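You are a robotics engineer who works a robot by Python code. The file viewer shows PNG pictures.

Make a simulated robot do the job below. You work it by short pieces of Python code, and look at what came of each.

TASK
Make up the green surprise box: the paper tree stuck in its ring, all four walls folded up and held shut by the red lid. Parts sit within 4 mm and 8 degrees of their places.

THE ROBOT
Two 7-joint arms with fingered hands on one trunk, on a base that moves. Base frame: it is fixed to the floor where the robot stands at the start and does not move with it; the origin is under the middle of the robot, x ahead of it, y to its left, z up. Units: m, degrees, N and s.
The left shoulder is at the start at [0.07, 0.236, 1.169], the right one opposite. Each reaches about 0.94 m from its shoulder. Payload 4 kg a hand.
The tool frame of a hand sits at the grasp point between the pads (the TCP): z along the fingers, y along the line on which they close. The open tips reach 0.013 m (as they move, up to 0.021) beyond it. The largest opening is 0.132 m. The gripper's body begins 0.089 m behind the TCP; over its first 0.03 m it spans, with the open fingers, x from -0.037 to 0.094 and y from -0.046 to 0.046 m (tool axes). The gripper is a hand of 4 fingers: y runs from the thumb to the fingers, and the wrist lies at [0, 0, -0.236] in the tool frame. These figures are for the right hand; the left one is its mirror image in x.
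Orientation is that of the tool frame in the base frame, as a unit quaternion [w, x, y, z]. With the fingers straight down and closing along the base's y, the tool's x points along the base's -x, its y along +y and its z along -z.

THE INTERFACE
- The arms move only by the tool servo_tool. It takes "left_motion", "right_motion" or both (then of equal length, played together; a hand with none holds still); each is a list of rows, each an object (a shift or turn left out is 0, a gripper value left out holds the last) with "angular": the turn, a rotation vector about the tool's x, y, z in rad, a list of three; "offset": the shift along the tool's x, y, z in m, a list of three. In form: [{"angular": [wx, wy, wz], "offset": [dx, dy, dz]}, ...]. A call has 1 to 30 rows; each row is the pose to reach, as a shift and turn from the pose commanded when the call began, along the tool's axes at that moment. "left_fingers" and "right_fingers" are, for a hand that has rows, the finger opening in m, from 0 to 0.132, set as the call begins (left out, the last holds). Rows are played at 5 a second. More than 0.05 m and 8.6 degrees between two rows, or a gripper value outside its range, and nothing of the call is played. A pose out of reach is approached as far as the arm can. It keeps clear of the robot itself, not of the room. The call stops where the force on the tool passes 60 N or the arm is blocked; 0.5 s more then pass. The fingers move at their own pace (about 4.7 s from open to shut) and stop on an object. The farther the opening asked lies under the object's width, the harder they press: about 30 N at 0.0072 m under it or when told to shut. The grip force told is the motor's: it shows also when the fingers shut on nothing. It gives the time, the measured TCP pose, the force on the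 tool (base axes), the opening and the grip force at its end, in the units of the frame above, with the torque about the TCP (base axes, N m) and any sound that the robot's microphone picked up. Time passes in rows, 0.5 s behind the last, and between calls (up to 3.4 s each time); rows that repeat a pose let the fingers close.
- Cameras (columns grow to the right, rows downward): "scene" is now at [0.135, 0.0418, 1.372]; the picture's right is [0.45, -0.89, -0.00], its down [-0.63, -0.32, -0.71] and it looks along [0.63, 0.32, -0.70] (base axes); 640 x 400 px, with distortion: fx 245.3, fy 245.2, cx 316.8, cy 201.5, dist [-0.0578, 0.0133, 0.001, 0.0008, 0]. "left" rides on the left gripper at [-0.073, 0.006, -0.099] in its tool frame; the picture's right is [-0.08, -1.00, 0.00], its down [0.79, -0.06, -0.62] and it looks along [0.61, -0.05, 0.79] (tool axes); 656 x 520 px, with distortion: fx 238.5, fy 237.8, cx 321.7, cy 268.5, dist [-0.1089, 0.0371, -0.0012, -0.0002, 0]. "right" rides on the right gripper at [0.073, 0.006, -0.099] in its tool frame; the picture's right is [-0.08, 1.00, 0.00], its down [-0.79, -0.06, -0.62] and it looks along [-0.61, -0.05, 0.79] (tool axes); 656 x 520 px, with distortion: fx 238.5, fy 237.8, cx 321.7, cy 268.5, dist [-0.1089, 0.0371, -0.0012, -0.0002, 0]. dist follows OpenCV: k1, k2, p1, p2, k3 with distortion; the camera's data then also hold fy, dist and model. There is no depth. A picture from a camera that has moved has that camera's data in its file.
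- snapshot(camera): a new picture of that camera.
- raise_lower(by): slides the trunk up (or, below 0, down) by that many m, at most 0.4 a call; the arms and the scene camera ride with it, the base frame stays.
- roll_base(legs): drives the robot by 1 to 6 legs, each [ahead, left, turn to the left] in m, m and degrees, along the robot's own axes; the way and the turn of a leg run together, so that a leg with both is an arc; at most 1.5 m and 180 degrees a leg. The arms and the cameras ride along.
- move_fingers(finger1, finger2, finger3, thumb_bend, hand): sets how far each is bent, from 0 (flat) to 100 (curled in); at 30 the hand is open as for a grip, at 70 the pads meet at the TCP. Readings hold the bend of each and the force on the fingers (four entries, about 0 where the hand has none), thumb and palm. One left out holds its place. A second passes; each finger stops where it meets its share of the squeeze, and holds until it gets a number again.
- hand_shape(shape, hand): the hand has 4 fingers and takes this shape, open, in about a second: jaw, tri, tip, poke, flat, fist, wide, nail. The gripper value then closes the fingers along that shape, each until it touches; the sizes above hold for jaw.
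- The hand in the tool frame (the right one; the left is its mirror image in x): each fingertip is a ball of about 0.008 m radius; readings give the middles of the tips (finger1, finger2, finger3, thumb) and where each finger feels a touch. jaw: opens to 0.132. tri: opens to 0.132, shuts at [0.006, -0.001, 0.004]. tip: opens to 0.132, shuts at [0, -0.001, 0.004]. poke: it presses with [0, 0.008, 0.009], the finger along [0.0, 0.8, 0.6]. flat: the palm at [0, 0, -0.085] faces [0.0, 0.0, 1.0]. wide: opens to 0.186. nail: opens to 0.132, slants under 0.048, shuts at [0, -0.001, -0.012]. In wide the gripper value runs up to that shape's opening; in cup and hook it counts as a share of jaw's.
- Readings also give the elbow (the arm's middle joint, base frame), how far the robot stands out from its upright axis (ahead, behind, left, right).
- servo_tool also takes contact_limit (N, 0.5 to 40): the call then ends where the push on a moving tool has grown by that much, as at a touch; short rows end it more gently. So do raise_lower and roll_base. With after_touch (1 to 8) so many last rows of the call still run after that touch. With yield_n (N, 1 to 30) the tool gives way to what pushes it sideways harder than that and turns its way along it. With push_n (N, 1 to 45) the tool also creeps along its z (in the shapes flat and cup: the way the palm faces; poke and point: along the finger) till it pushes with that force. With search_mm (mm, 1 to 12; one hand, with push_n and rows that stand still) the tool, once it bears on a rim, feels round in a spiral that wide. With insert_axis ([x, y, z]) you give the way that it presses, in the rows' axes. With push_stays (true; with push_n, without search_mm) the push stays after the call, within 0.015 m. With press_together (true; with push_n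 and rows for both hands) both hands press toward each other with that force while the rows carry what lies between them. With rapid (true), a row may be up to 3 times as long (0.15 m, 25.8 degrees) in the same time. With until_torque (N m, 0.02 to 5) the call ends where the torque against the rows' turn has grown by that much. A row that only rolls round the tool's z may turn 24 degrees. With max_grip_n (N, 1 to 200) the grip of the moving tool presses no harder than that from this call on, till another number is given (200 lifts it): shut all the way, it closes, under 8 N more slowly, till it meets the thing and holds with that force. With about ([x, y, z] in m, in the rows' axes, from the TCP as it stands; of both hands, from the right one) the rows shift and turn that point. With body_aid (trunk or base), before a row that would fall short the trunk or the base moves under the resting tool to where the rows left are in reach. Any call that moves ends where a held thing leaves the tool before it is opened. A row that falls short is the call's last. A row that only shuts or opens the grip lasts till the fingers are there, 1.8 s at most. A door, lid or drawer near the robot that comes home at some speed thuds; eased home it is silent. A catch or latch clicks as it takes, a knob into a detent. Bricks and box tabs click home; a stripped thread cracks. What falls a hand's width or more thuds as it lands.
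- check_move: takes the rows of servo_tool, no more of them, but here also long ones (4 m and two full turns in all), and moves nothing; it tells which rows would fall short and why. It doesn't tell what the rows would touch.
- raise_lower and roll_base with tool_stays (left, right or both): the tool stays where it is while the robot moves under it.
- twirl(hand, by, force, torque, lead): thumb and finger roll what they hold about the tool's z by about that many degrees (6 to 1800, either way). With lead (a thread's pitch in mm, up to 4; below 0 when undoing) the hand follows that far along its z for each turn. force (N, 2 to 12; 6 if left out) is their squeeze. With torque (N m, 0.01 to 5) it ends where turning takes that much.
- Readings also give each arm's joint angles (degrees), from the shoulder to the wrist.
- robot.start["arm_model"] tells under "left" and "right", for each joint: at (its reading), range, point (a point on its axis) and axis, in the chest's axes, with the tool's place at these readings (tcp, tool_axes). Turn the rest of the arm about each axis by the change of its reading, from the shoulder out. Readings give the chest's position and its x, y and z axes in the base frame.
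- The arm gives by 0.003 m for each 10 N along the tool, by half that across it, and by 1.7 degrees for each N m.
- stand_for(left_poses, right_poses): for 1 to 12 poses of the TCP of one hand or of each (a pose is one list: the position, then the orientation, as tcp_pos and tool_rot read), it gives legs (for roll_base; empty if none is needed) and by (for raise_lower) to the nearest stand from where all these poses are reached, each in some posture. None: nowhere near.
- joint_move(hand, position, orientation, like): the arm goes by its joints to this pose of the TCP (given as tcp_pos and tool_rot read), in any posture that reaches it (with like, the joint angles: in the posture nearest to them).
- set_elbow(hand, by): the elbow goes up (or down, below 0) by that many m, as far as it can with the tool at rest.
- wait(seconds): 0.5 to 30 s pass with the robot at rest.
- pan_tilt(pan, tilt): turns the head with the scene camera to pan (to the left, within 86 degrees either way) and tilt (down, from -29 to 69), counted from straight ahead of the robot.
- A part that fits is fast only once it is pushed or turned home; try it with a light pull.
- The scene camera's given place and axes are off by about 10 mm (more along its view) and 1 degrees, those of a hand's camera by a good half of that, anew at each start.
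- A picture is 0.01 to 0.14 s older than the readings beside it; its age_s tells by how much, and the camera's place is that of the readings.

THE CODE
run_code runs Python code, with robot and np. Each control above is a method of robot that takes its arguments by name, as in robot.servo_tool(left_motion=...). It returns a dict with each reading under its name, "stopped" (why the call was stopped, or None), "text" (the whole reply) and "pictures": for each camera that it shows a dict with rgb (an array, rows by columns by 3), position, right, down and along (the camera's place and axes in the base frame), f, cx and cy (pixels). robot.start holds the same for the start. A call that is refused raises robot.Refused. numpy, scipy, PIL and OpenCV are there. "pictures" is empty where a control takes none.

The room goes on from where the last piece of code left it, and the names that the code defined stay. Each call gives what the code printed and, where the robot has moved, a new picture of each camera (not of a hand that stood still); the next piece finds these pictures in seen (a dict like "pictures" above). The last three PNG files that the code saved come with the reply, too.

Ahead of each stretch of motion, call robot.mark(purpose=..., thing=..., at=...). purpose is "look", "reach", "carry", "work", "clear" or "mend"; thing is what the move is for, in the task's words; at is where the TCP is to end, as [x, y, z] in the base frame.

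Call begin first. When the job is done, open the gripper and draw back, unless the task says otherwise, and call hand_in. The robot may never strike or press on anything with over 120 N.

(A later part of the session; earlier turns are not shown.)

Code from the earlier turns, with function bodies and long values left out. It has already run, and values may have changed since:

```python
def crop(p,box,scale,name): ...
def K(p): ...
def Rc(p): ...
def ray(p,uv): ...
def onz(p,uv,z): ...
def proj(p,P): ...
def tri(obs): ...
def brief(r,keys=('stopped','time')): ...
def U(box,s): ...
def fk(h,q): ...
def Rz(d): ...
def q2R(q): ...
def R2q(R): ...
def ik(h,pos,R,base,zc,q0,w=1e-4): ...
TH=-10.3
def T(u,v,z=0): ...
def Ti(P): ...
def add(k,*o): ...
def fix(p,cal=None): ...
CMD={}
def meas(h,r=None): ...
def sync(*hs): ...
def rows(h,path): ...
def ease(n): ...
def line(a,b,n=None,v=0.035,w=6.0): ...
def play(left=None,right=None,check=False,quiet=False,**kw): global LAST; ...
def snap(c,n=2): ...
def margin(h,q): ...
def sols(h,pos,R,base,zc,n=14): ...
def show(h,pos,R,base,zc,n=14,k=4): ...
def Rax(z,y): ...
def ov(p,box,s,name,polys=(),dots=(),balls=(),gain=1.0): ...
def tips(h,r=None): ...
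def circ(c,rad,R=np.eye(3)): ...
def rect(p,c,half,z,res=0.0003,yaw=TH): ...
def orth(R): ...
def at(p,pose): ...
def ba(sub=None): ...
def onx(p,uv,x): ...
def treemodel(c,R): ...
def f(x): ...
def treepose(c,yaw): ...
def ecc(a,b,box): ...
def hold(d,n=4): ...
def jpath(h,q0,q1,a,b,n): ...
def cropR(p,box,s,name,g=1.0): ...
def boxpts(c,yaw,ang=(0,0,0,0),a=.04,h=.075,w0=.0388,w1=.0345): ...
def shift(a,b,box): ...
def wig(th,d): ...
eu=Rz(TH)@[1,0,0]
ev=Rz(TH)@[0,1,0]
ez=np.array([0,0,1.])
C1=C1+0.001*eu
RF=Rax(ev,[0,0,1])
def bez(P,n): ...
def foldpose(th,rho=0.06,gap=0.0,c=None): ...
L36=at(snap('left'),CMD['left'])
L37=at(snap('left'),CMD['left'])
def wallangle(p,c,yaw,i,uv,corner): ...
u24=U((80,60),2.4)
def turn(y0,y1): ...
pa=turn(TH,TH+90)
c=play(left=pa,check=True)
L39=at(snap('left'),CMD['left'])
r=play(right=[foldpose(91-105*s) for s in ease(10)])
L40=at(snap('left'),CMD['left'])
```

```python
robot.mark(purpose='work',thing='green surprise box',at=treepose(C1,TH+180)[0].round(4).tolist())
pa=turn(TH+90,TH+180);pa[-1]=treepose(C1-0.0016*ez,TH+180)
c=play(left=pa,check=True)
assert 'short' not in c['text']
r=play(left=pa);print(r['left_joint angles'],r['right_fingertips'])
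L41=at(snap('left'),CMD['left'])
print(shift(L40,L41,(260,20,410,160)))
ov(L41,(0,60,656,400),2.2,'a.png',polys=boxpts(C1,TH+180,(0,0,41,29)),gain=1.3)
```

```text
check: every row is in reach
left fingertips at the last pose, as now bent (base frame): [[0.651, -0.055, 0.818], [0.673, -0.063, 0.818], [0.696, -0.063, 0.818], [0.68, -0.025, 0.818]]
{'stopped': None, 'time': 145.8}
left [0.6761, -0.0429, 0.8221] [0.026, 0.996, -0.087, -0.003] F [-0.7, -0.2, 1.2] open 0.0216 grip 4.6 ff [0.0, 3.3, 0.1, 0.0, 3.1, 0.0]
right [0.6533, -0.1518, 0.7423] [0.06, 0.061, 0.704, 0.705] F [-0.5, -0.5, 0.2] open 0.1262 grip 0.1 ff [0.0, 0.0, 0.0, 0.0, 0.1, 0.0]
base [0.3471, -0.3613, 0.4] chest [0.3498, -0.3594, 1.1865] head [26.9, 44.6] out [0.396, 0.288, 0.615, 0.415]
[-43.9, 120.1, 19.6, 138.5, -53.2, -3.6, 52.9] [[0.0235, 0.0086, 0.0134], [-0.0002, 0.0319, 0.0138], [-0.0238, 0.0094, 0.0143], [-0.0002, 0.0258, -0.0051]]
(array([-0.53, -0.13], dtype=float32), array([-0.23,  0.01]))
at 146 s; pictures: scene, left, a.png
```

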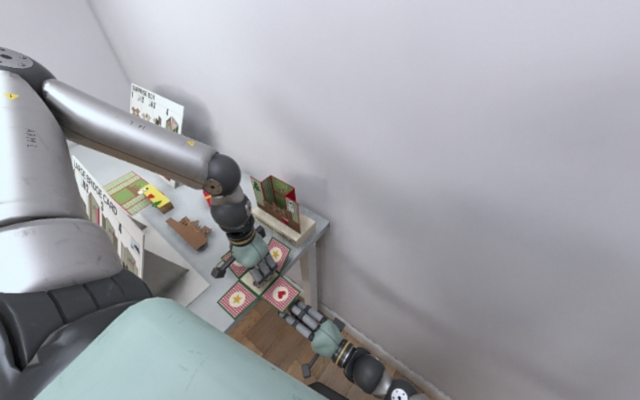

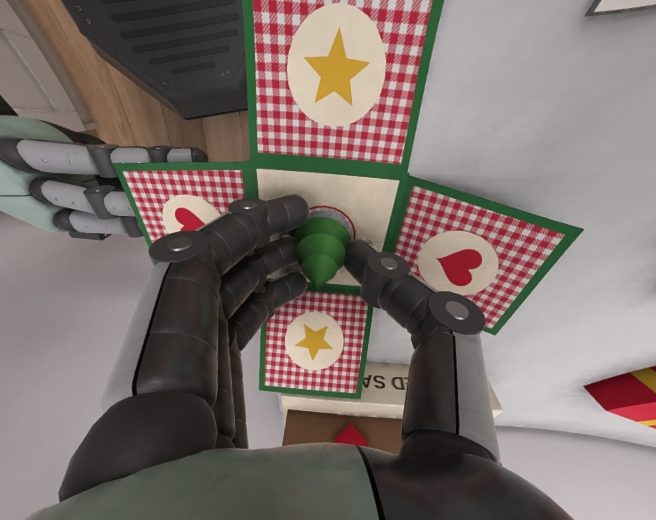

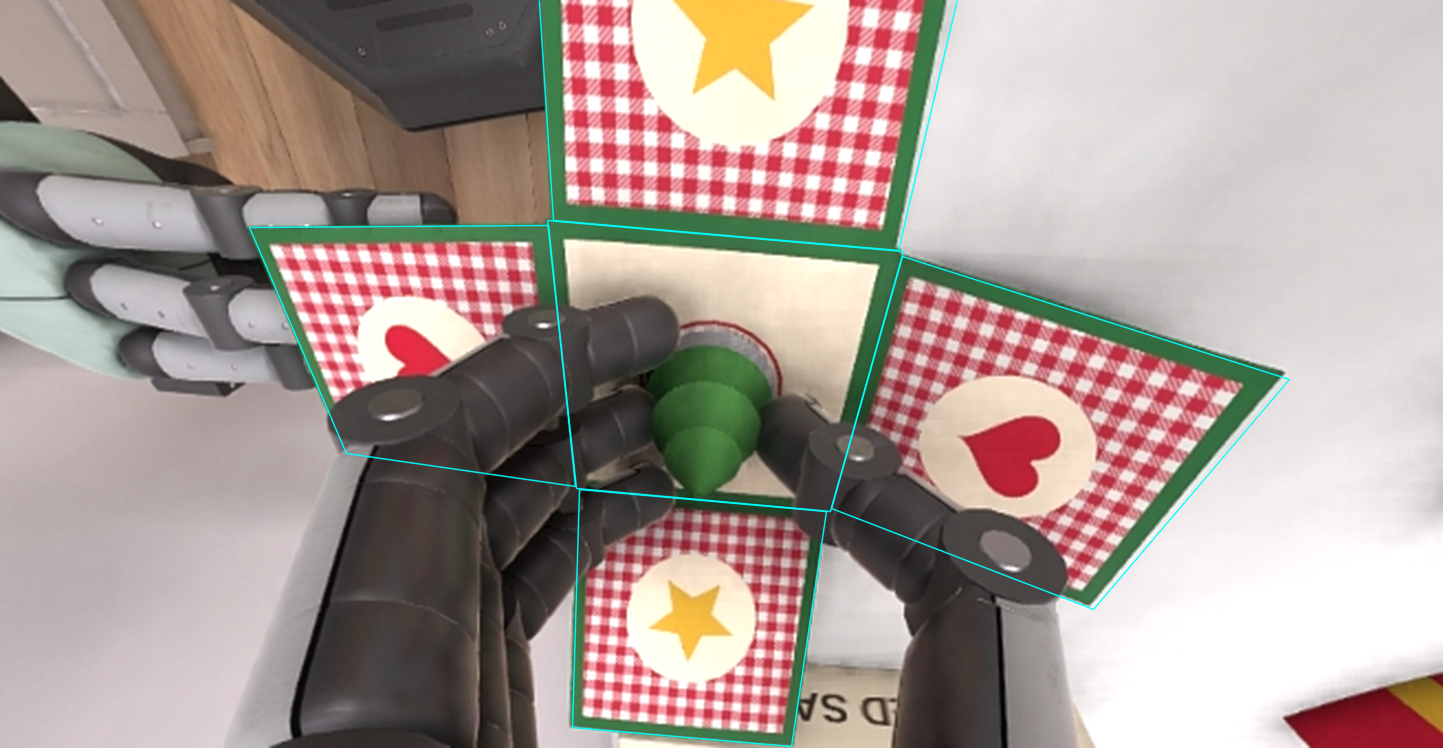

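```python
robot.mark(purpose='work',thing='third wall of the green surprise box',at=foldpose(74)[0].round(4).tolist())
r=play(right=[foldpose(-12+86*s) for s in ease(11)]+[foldpose(74)]*19);print(r['right_fingertips'])
LAST=robot.wait(seconds=2)
L42=at(snap('left'),CMD['left']);R42=at(snap('right'),CMD['right'])
robot.mark(purpose='clear',thing='third wall of the green surprise box',at=foldpose(-14)[0].round(4).tolist())
r=play(right=[foldpose(74-88*s) for s in ease(9)]);print(r['right_fingertips'])
L43=at(snap('left'),CMD['left']);R43=at(snap('right'),CMD['right'])
ov(L42,(0,120,330,400),3,'a.png',polys=boxpts(C1,TH+180,(0,74,41,29)),gain=1.3)
ov(L43,(0,120,330,400),3,'b.png',polys=[boxpts(C1,TH+180,(0,a,0,0))[2] for a in (30,40,50,60)],gain=1.3)
```

```text
{'stopped': None, 'time': 152.2}
left [0.6762, -0.0428, 0.8221] [0.026, 0.996, -0.087, -0.003] F [0.0, 0.1, 2.6] open 0.0216 grip 5.1 ff [0.0, 3.1, 0.0, 0.0, 3.3, 0.0]
right [0.6585, -0.1206, 0.8208] [0.06, 0.061, 0.704, 0.705] F [-1.0, -0.8, -0.1] open 0.1262 grip 0.0 ff [0.0, 0.0, 0.0, 0.0, 0.0, 0.0]
base [0.3471, -0.3613, 0.4] chest [0.3479, -0.3576, 1.1874] head [26.9, 44.6] out [0.396, 0.288, 0.615, 0.401]
left_mean force: [-0.02, -0.06, 1.26]
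right_mean force: [0.09, -0.09, -0.1]
[[0.0235, 0.0086, 0.0134], [-0.0003, 0.0327, 0.016], [-0.0238, 0.0094, 0.0143], [-0.0002, 0.0258, -0.0051]]
{'stopped': None, 'time': 156.5}
left [0.6761, -0.0428, 0.8221] [0.026, 0.996, -0.087, -0.003] F [0.1, -0.7, 0.9] open 0.0216 grip 5.6 ff [0.0, 3.1, 0.1, 0.0, 3.3, 0.0]
right [0.6525, -0.1514, 0.7428] [0.06, 0.061, 0.704, 0.705] F [0.2, -0.3, -0.1] open 0.1262 grip 0.1 ff [0.0, 0.0, 0.0, 0.0, 0.0, 0.0]
base [0.3471, -0.3613, 0.4] chest [0.3478, -0.3577, 1.1874] head [26.9, 44.6] out [0.396, 0.288, 0.615, 0.415]
[[0.0235, 0.0086, 0.0134], [-0.0003, 0.0327, 0.016], [-0.0238, 0.0094, 0.0143], [0.0002, 0.0251, -0.0064]]
at 157 s; pictures: scene, a.png, b.png
```

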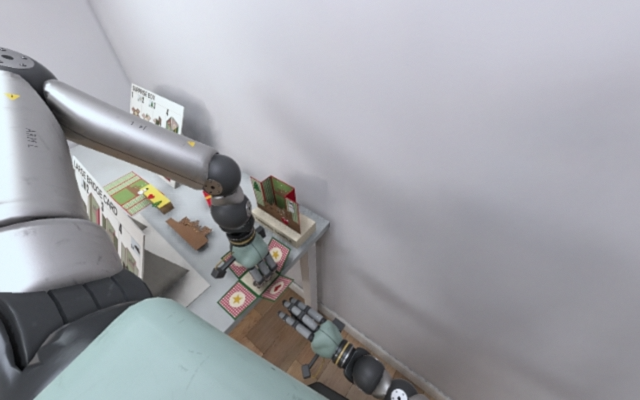

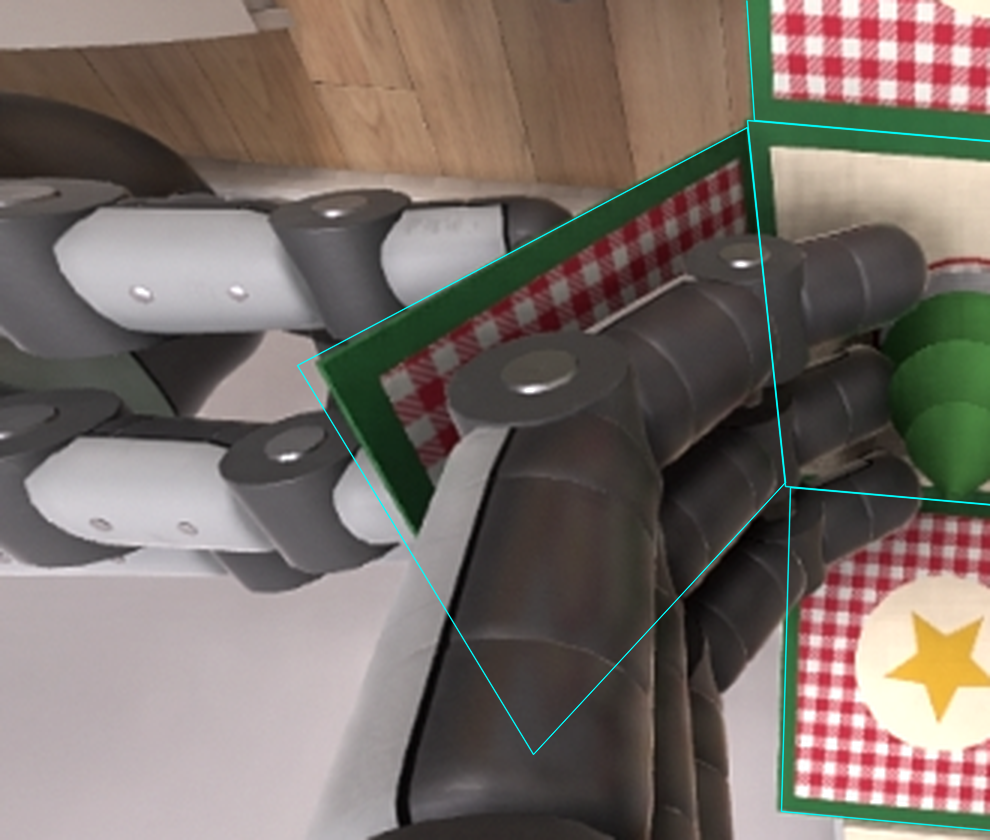

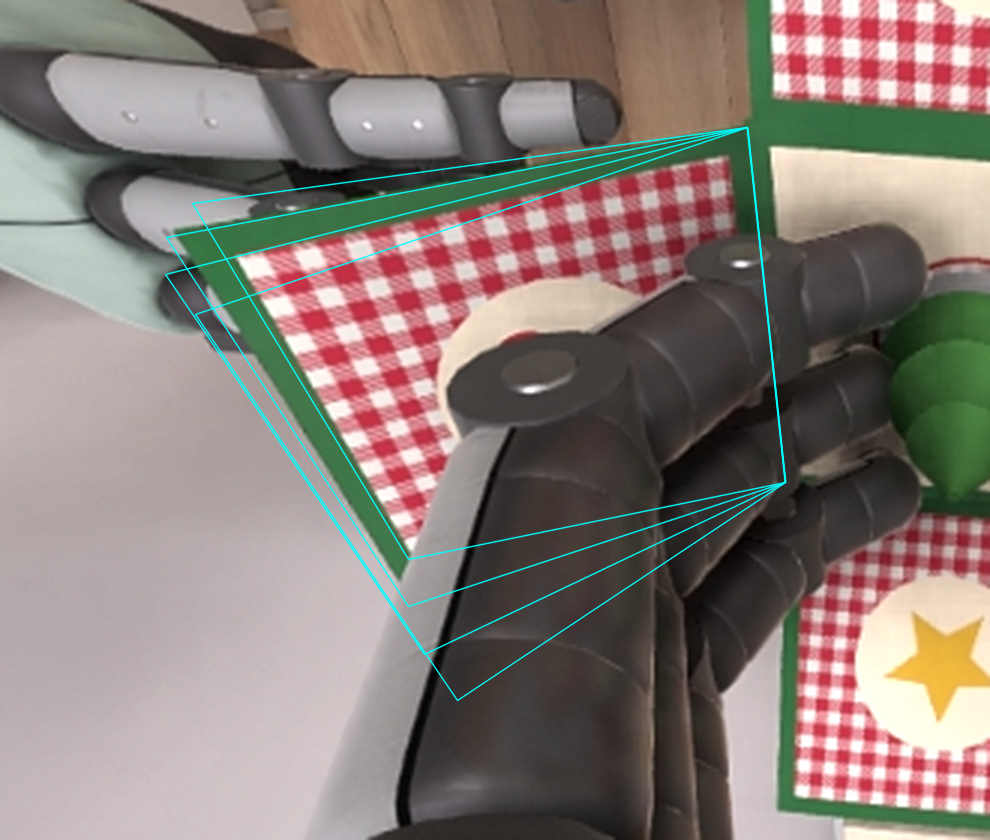

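```python
robot.mark(purpose='work',thing='green surprise box',at=treepose(C1,TH+270)[0].round(4).tolist())
pa=turn(TH+180,TH+270);pa[-1]=treepose(C1-0.0016*ez,TH+270)
c=play(left=pa,check=True)
assert 'short' not in c['text']
r=play(left=pa);print(r['left_joint angles'],r['right_fingertips'])
L44=at(snap('left'),CMD['left'])
sh=shift(L43,L44,(260,20,410,160));print(sh)
assert sh is not None and np.abs(sh[1]).max()<2
robot.mark(purpose='work',thing='fourth wall of the green surprise box',at=foldpose(91)[0].round(4).tolist())
r=play(right=[foldpose(-12+103*s) for s in ease(14)]);print(r['right_fingertips'])
L45=at(snap('left'),CMD['left'])
for i in range(4):
    LAST=robot.wait(seconds=6);print(LAST['time'],LAST['right_finger forces'],LAST['right_mean force'],LAST['left_mean force'])
L46=at(snap('left'),CMD['left']);R46=at(snap('right'),CMD['right'])
ov(L46,(0,0,656,480),2,'a.png',polys=boxpts(C1,TH+270,(91,39,41,28)),gain=1.3)
```

```text
check: every row is in reach
left fingertips at the last pose, as now bent (base frame): [[0.687, -0.07, 0.818], [0.695, -0.048, 0.818], [0.696, -0.024, 0.818], [0.657, -0.041, 0.818]]
{'stopped': None, 'time': 160.6}
left [0.676, -0.0448, 0.8223] [0.02, 0.767, 0.641, 0.015] F [-0.2, -0.5, 0.9] open 0.0216 grip 4.3 ff [0.0, 2.9, 0.0, 0.0, 3.3, 0.0]
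right [0.6527, -0.1515, 0.7428] [0.06, 0.061, 0.704, 0.705] F [0.1, 0.5, 0.6] open 0.1262 grip 0.0 ff [0.0, 0.0, 0.0, 0.0, 0.0, 0.1]
base [0.3471, -0.3613, 0.4] chest [0.3492, -0.3583, 1.1871] head [26.9, 44.6] out [0.39, 0.288, 0.618, 0.415]
[-46.1, 118.5, 22.8, 141.5, -56.1, -9.9, 145.4] [[0.0235, 0.0086, 0.0134], [-0.0001, 0.0335, 0.0145], [-0.0238, 0.0094, 0.0143], [0.0002, 0.0251, -0.0064]]
(array([ 0.17, -0.02], dtype=float32), array([-0.02,  0.07]))
{'stopped': None, 'time': 163.8}
left [0.6761, -0.0452, 0.8222] [0.02, 0.767, 0.641, 0.015] F [0.2, 0.4, 0.8] open 0.0216 grip 5.0 ff [0.0, 3.0, 0.0, 0.1, 3.5, 0.1]
right [0.661, -0.1033, 0.826] [0.06, 0.061, 0.704, 0.705] F [0.8, -1.0, 1.0] open 0.1262 grip 0.1 ff [0.0, 0.0, 0.3, 0.0, 0.1, 0.0]
base [0.3471, -0.3613, 0.4] chest [0.3479, -0.3579, 1.1869] head [26.9, 44.6] out [0.391, 0.288, 0.617, 0.383]
[[0.0235, 0.0086, 0.0134], [-0.0005, 0.032, 0.0147], [-0.0238, 0.0094, 0.0143], [0.0001, 0.0246, -0.0052]]
169.8 [0.0, 0.0, 0.3, 0.0, 0.1, 0.0] [0.02, -0.24, -0.04] [-0.22, 0.66, 1.59]
175.8 [0.1, 0.1, 0.3, 0.0, 0.0, 0.0] [0.05, -0.21, -0.06] [-0.15, 0.59, 1.61]
181.8 [0.0, 0.1, 0.3, 0.0, 0.0, 0.0] [0.08, -0.25, 0.08] [-0.01, 0.59, 1.56]
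187.8 [0.0, 0.1, 0.3, 0.1, 0.0, 0.0] [-0.02, -0.3, -0.01] [-0.13, 0.65, 1.55]
at 188 s; pictures: scene, right, left, a.png
```

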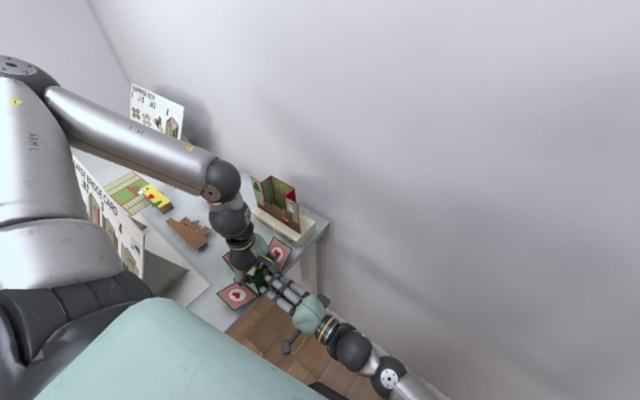

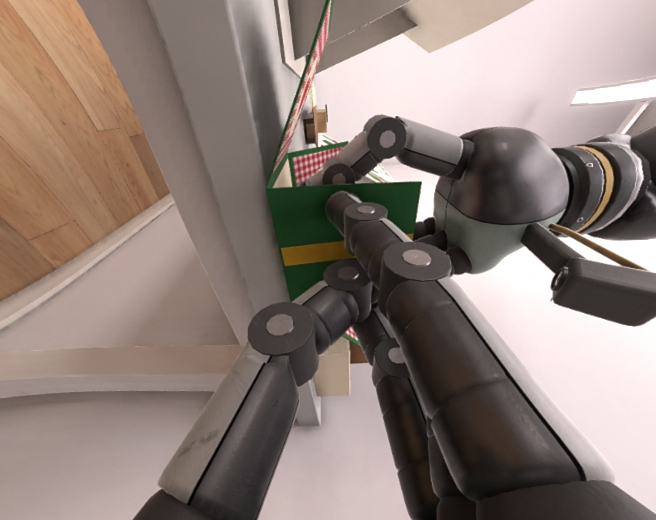

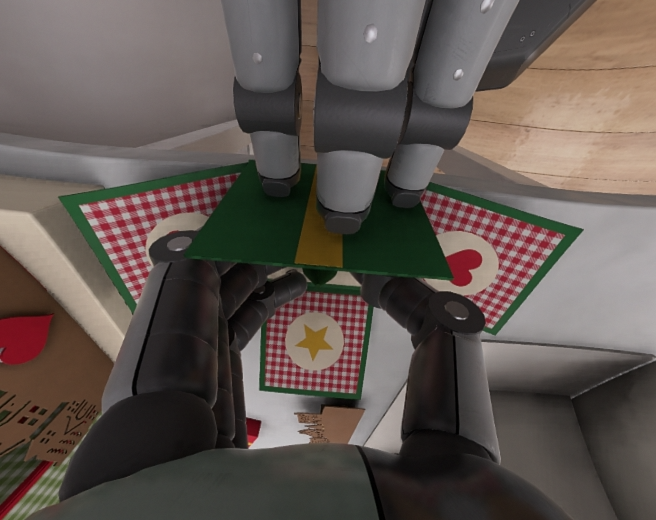

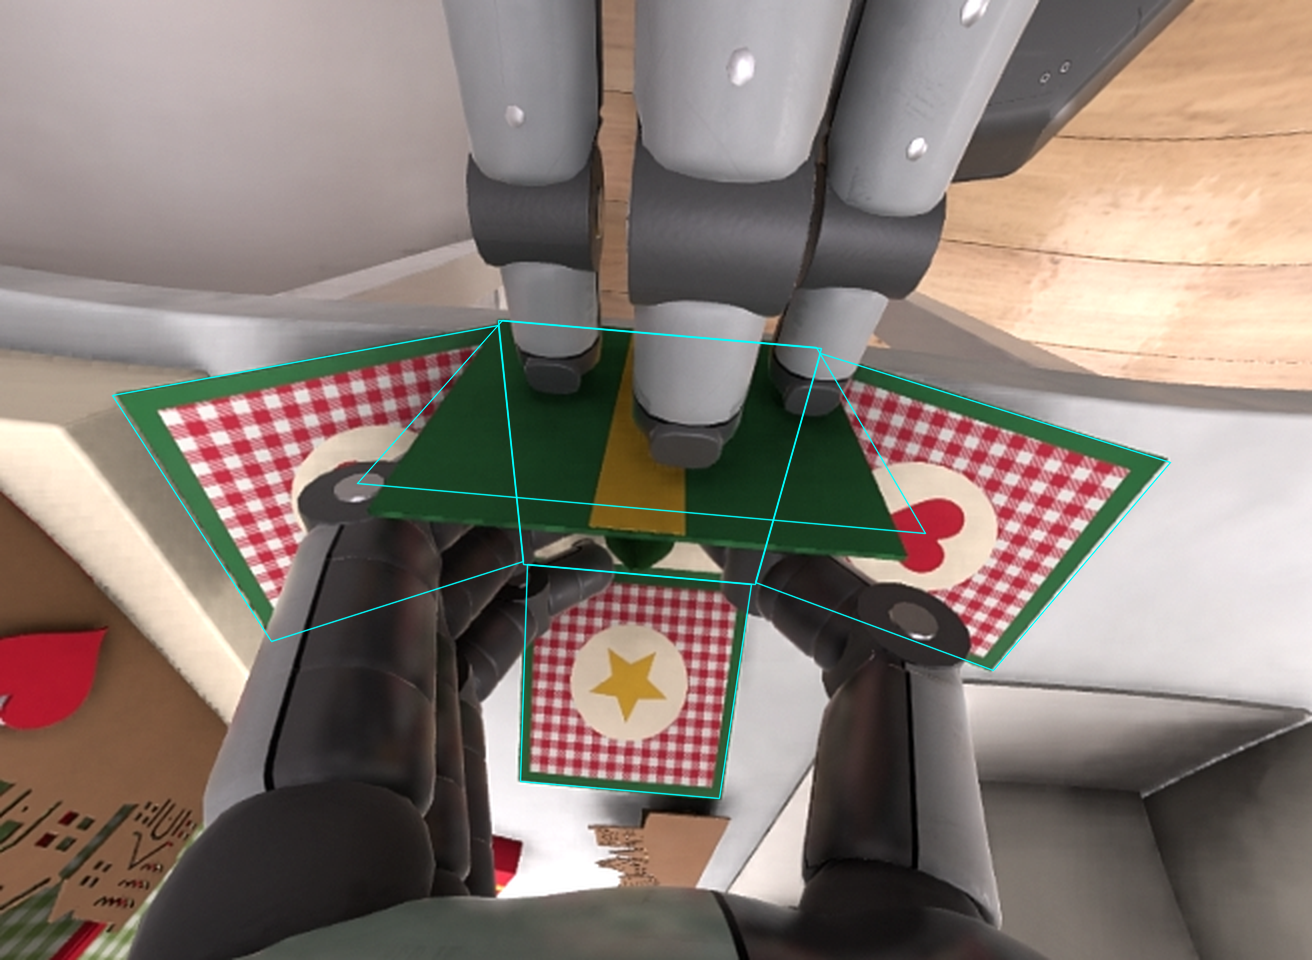

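```python
a=CMD['right'][0];b=a-0.085*ev
robot.mark(purpose='clear',thing='fourth wall of the green surprise box',at=b.round(4).tolist())
r=play(right=[(p,RF) for p in bez([a,a-0.035*ev,a-0.07*ev-0.02*ez,b-0.015*ez],9)])
L47=at(snap('left'),CMD['left']);R47=at(snap('right'),CMD['right']);S47=snap('scene',4)
ov(R47,(200,0,520,400),3,'a.png',polys=[boxpts(C1+0.002*eu+0.001*ev,TH+270,(a,0,0,0))[1] for a in (40,50,60,70)],gain=1.2)
ov(L47,(0,0,656,480),2,'b.png',polys=[boxpts(C1,TH+270,(a,0,0,0))[1] for a in (50,60,70)],gain=1.3)
```

```text
{'stopped': None, 'time': 190.0}
left [0.6762, -0.0453, 0.8222] [0.02, 0.767, 0.641, 0.015] F [0.2, 0.7, 1.8] open 0.0216 grip 4.4 ff [0.0, 3.1, 0.0, 0.1, 3.5, 0.0]
right [0.6458, -0.1857, 0.812] [0.06, 0.061, 0.704, 0.705] F [-0.6, -0.2, 0.0] open 0.1262 grip 0.1 ff [0.0, 0.0, 0.0, 0.0, 0.0, 0.0]
base [0.3471, -0.3613, 0.4] chest [0.3478, -0.3583, 1.1869] head [26.9, 44.6] out [0.391, 0.288, 0.617, 0.464]
at 190 s; pictures: scene, right, a.png, b.png
```

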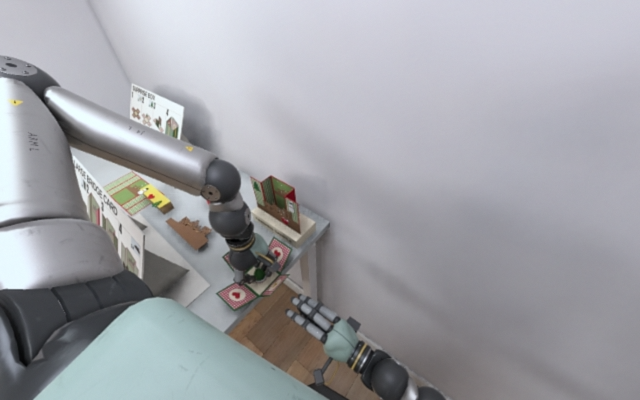

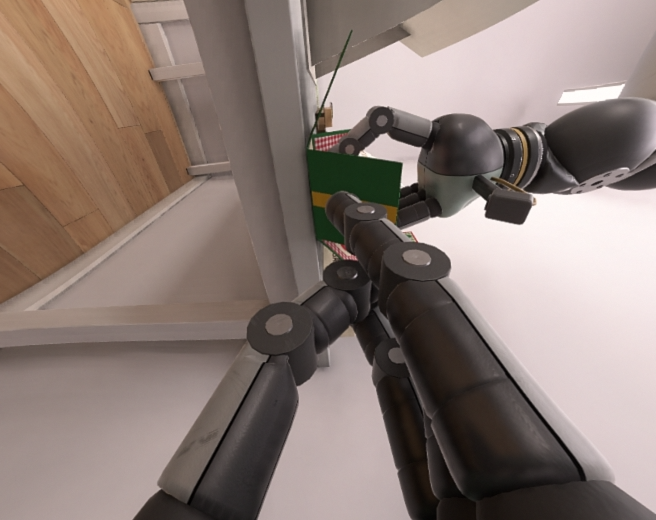

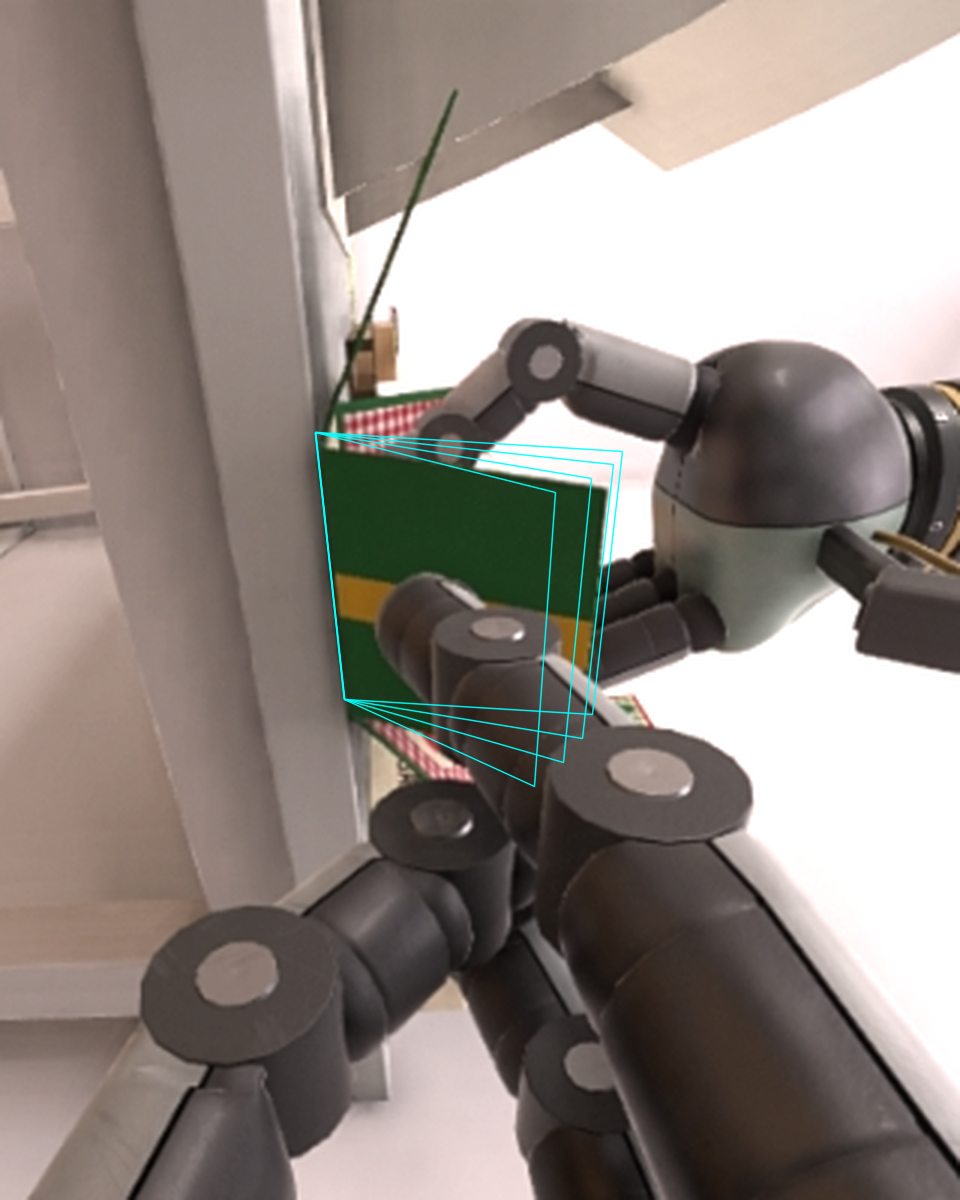

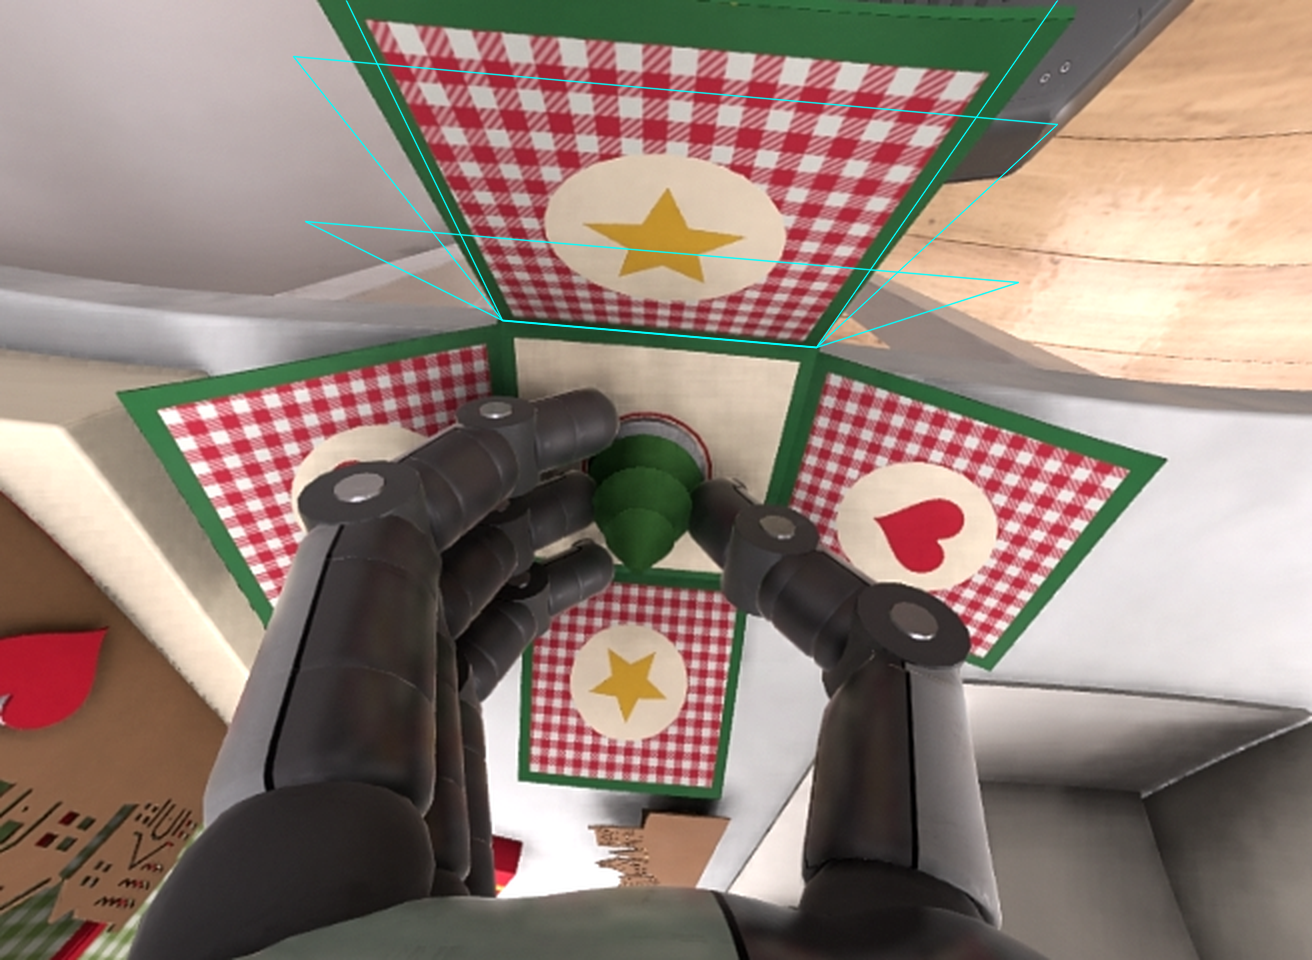

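```python
C2=C1-0.009*ev
y0,y1=TH+270,TH+180
pa=[treepose(C1+0.001*ez,y0),treepose(C1+0.003*ez,y0)]+[treepose(C1+(C2-C1)*s+0.003*ez,y0+(y1-y0)*s) for s in ease(15)]+[treepose(C2+0.0008*ez,y1),treepose(C2-0.0008*ez,y1)]
a=CMD['right'][0];b=foldpose(18,c=C2)[0]
pr_=[(p,RF) for p in bez([a,a-0.02*ez-0.01*ev,b-0.04*ev,b-0.02*ev,b],len(pa))]
robot.mark(purpose='work',thing='green surprise box',at=pa[-1][0].round(4).tolist())
TB=np.array([0,-0.0595,0.004])
def thumbpose(v,h,t,c=None,du=0):
    t=np.radians(t);R=Rax(-np.sin(t)*ev-np.cos(t)*ez,-np.cos(t)*ev+np.sin(t)*ez)
    return (C2 if c is None else c)+v*ev+h*ez+du*eu-R@TB,R
c=play(left=pa,right=pr_,check=True)
assert 'short' not in c['text']
c=play(left=pa+[thumbpose(.06,.08,0),thumbpose(.122,.06,25),thumbpose(.122,.022,25),thumbpose(.059,.062,25),thumbpose(.059,.066,0)],check=True)
r=play(left=pa,right=pr_);print(r['left_joint angles'],r['right_fingertips'])
L48=at(snap('left'),CMD['left'])
print(shift(L47,L48,(290,70,400,150)))
ov(L48,(0,0,656,480),2,'a.png',polys=boxpts(C2,TH+180,(54,39,41,28),h=.0745),gain=1.3)
```

```text
check: every row is in reach
left fingertips at the last pose, as now bent (base frame): [[0.649, -0.064, 0.819], [0.672, -0.071, 0.818], [0.695, -0.072, 0.819], [0.678, -0.034, 0.819]]
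right fingertips at the last pose, as now bent (base frame): [[0.631, -0.146, 0.785], [0.654, -0.149, 0.809], [0.676, -0.154, 0.785], [0.65, -0.169, 0.801]]
check: every row is in reach
left fingertips at the last pose, as now bent (base frame): [[0.649, -0.065, 0.866], [0.671, -0.072, 0.865], [0.695, -0.073, 0.866], [0.678, -0.035, 0.867]]
{'stopped': None, 'time': 194.3}
left [0.6741, -0.052, 0.823] [0.026, 0.996, -0.089, -0.001] F [0.8, -0.5, -0.6] open 0.0216 grip 5.0 ff [0.1, 3.0, 0.0, 0.0, 3.2, 0.0]
right [0.6505, -0.1634, 0.7762] [0.06, 0.061, 0.704, 0.705] F [0.6, -0.3, 0.1] open 0.1262 grip 0.1 ff [0.0, 0.1, 0.0, 0.0, 0.0, 0.0]
base [0.3471, -0.3613, 0.4] chest [0.348, -0.3581, 1.1867] head [26.9, 44.6] out [0.394, 0.288, 0.61, 0.434]
[-45.3, 121.3, 21.1, 139.5, -52.7, -4.3, 54.8] [[0.0235, 0.0086, 0.0134], [0.0001, 0.0343, 0.0139], [-0.0238, 0.0094, 0.0143], [-0.0003, 0.0259, -0.0057]]
(array([ 0.58, -0.37], dtype=float32), array([-0.22, -0.18]))
at 194 s; pictures: scene, right, left, a.png
```

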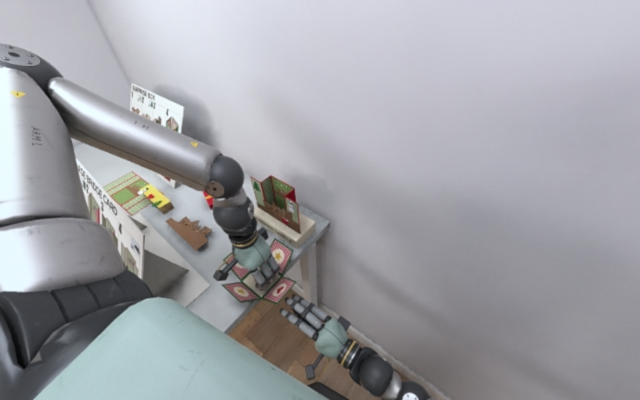

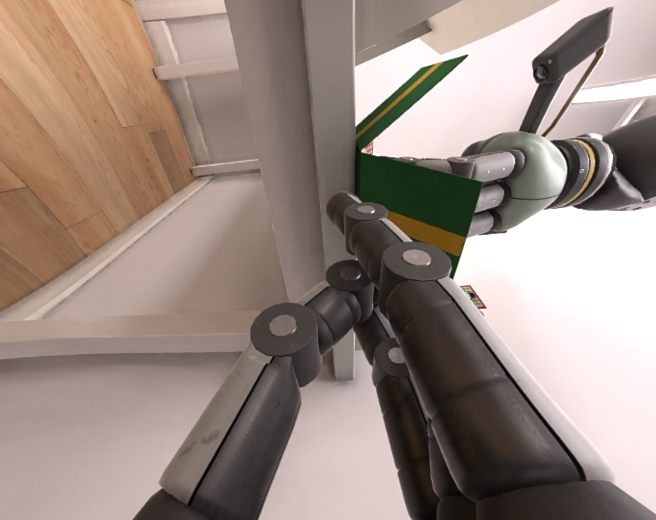

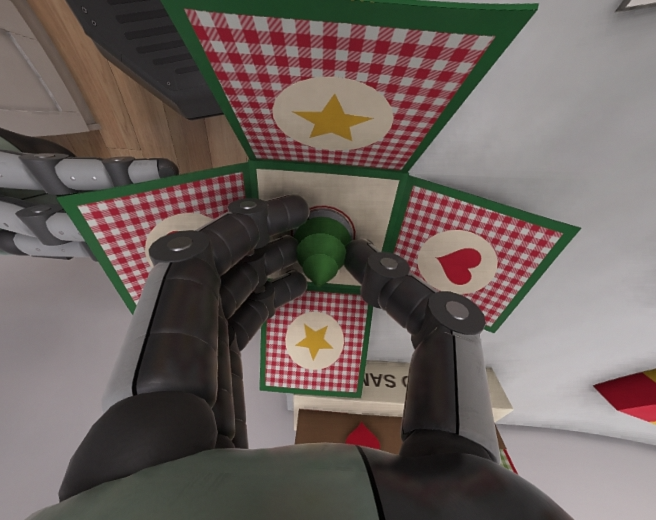

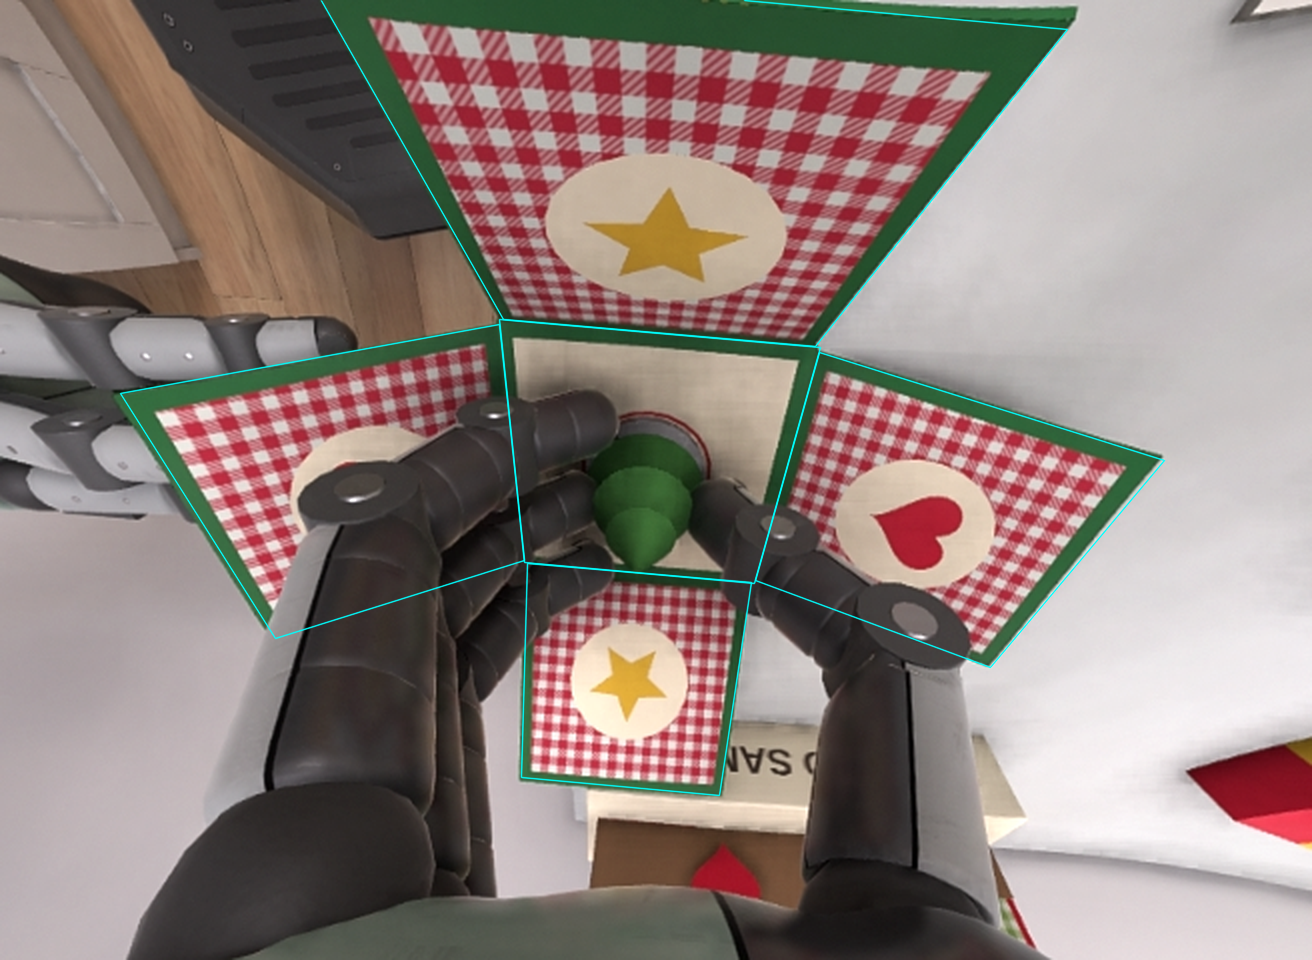

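```python
a=CMD['left']
robot.mark(purpose='reach',thing='far wall of the green surprise box',at=thumbpose(.123,.024,25)[0].round(4).tolist())
tb0=Ti(a[0]+a[1]@TB)-Ti(C2);print(tb0)
keys=np.array([[tb0[1],tb0[2],2.8],[tb0[1],.06,2.8],[tb0[1]-.005,.09,4],[.10,.10,22],[.135,.075,25],[.127,.045,25],[.123,.024,25]])
K_=bez(keys,18);print(np.array(K_).round(3))
pa=[a]*3+[thumbpose(*k) for k in K_]
r=play(left=pa,left_fingers=0.10);print(r['left_fingertips'],r['left_joint angles'],Ti(r['left_elbow']))
L49=at(snap('left'),CMD['left']);R49=at(snap('right'),CMD['right']);S49=snap('scene',4)
ov(L49,(0,0,656,480),2,'a.png',polys=boxpts(C2,TH+180,(54,39,41,28),h=.0745),gain=1.3)
crop(S49,(170,160,340,330),7,'b.png')
```

```text
[0.     0.0601 0.0155]
[[ 0.06   0.022  2.816]
 [ 0.06   0.031  2.929]
 [ 0.06   0.041  3.297]
 [ 0.062  0.052  4.124]
 [ 0.065  0.062  5.588]
 [ 0.07   0.071  7.752]
 [ 0.077  0.077 10.513]
 [ 0.086  0.08  13.614]
 [ 0.096  0.08  16.712]
 [ 0.106  0.077 19.478]
 [ 0.114  0.071 21.681]
 [ 0.12   0.063 23.236]
 [ 0.124  0.055 24.194]
 [ 0.125  0.046 24.698]
 [ 0.125  0.039 24.914]
 [ 0.124  0.032 24.985]
 [ 0.124  0.027 24.999]
 [ 0.123  0.024 25.   ]]
{'stopped': None, 'time': 201.1}
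left [0.6874, 0.0162, 0.8525] [0.215, 0.973, -0.086, -0.02] F [0.2, -0.5, 0.6] open 0.0998 grip 0.0 ff [0.0, 0.0, 0.0, 0.0, 0.1, 0.1]
right [0.6504, -0.1636, 0.7762] [0.06, 0.061, 0.704, 0.705] F [-0.7, 1.4, 0.7] open 0.1262 grip 0.2 ff [0.0, 0.1, 0.0, 0.1, 0.1, 0.0]
base [0.3471, -0.3613, 0.4] chest [0.3481, -0.357, 1.1869] head [26.9, 44.6] out [0.416, 0.288, 0.656, 0.434]
[[-0.0226, 0.0579, 0.0061], [-0.0002, 0.0577, 0.0055], [0.0224, 0.0584, 0.0051], [-0.0002, -0.0591, 0.0043]] [7.5, 95.2, -19.8, 120.0, -68.7, 21.9, 19.6] [0.0204 0.2445 1.2101]
at 201 s; pictures: scene, left, a.png, b.png
```

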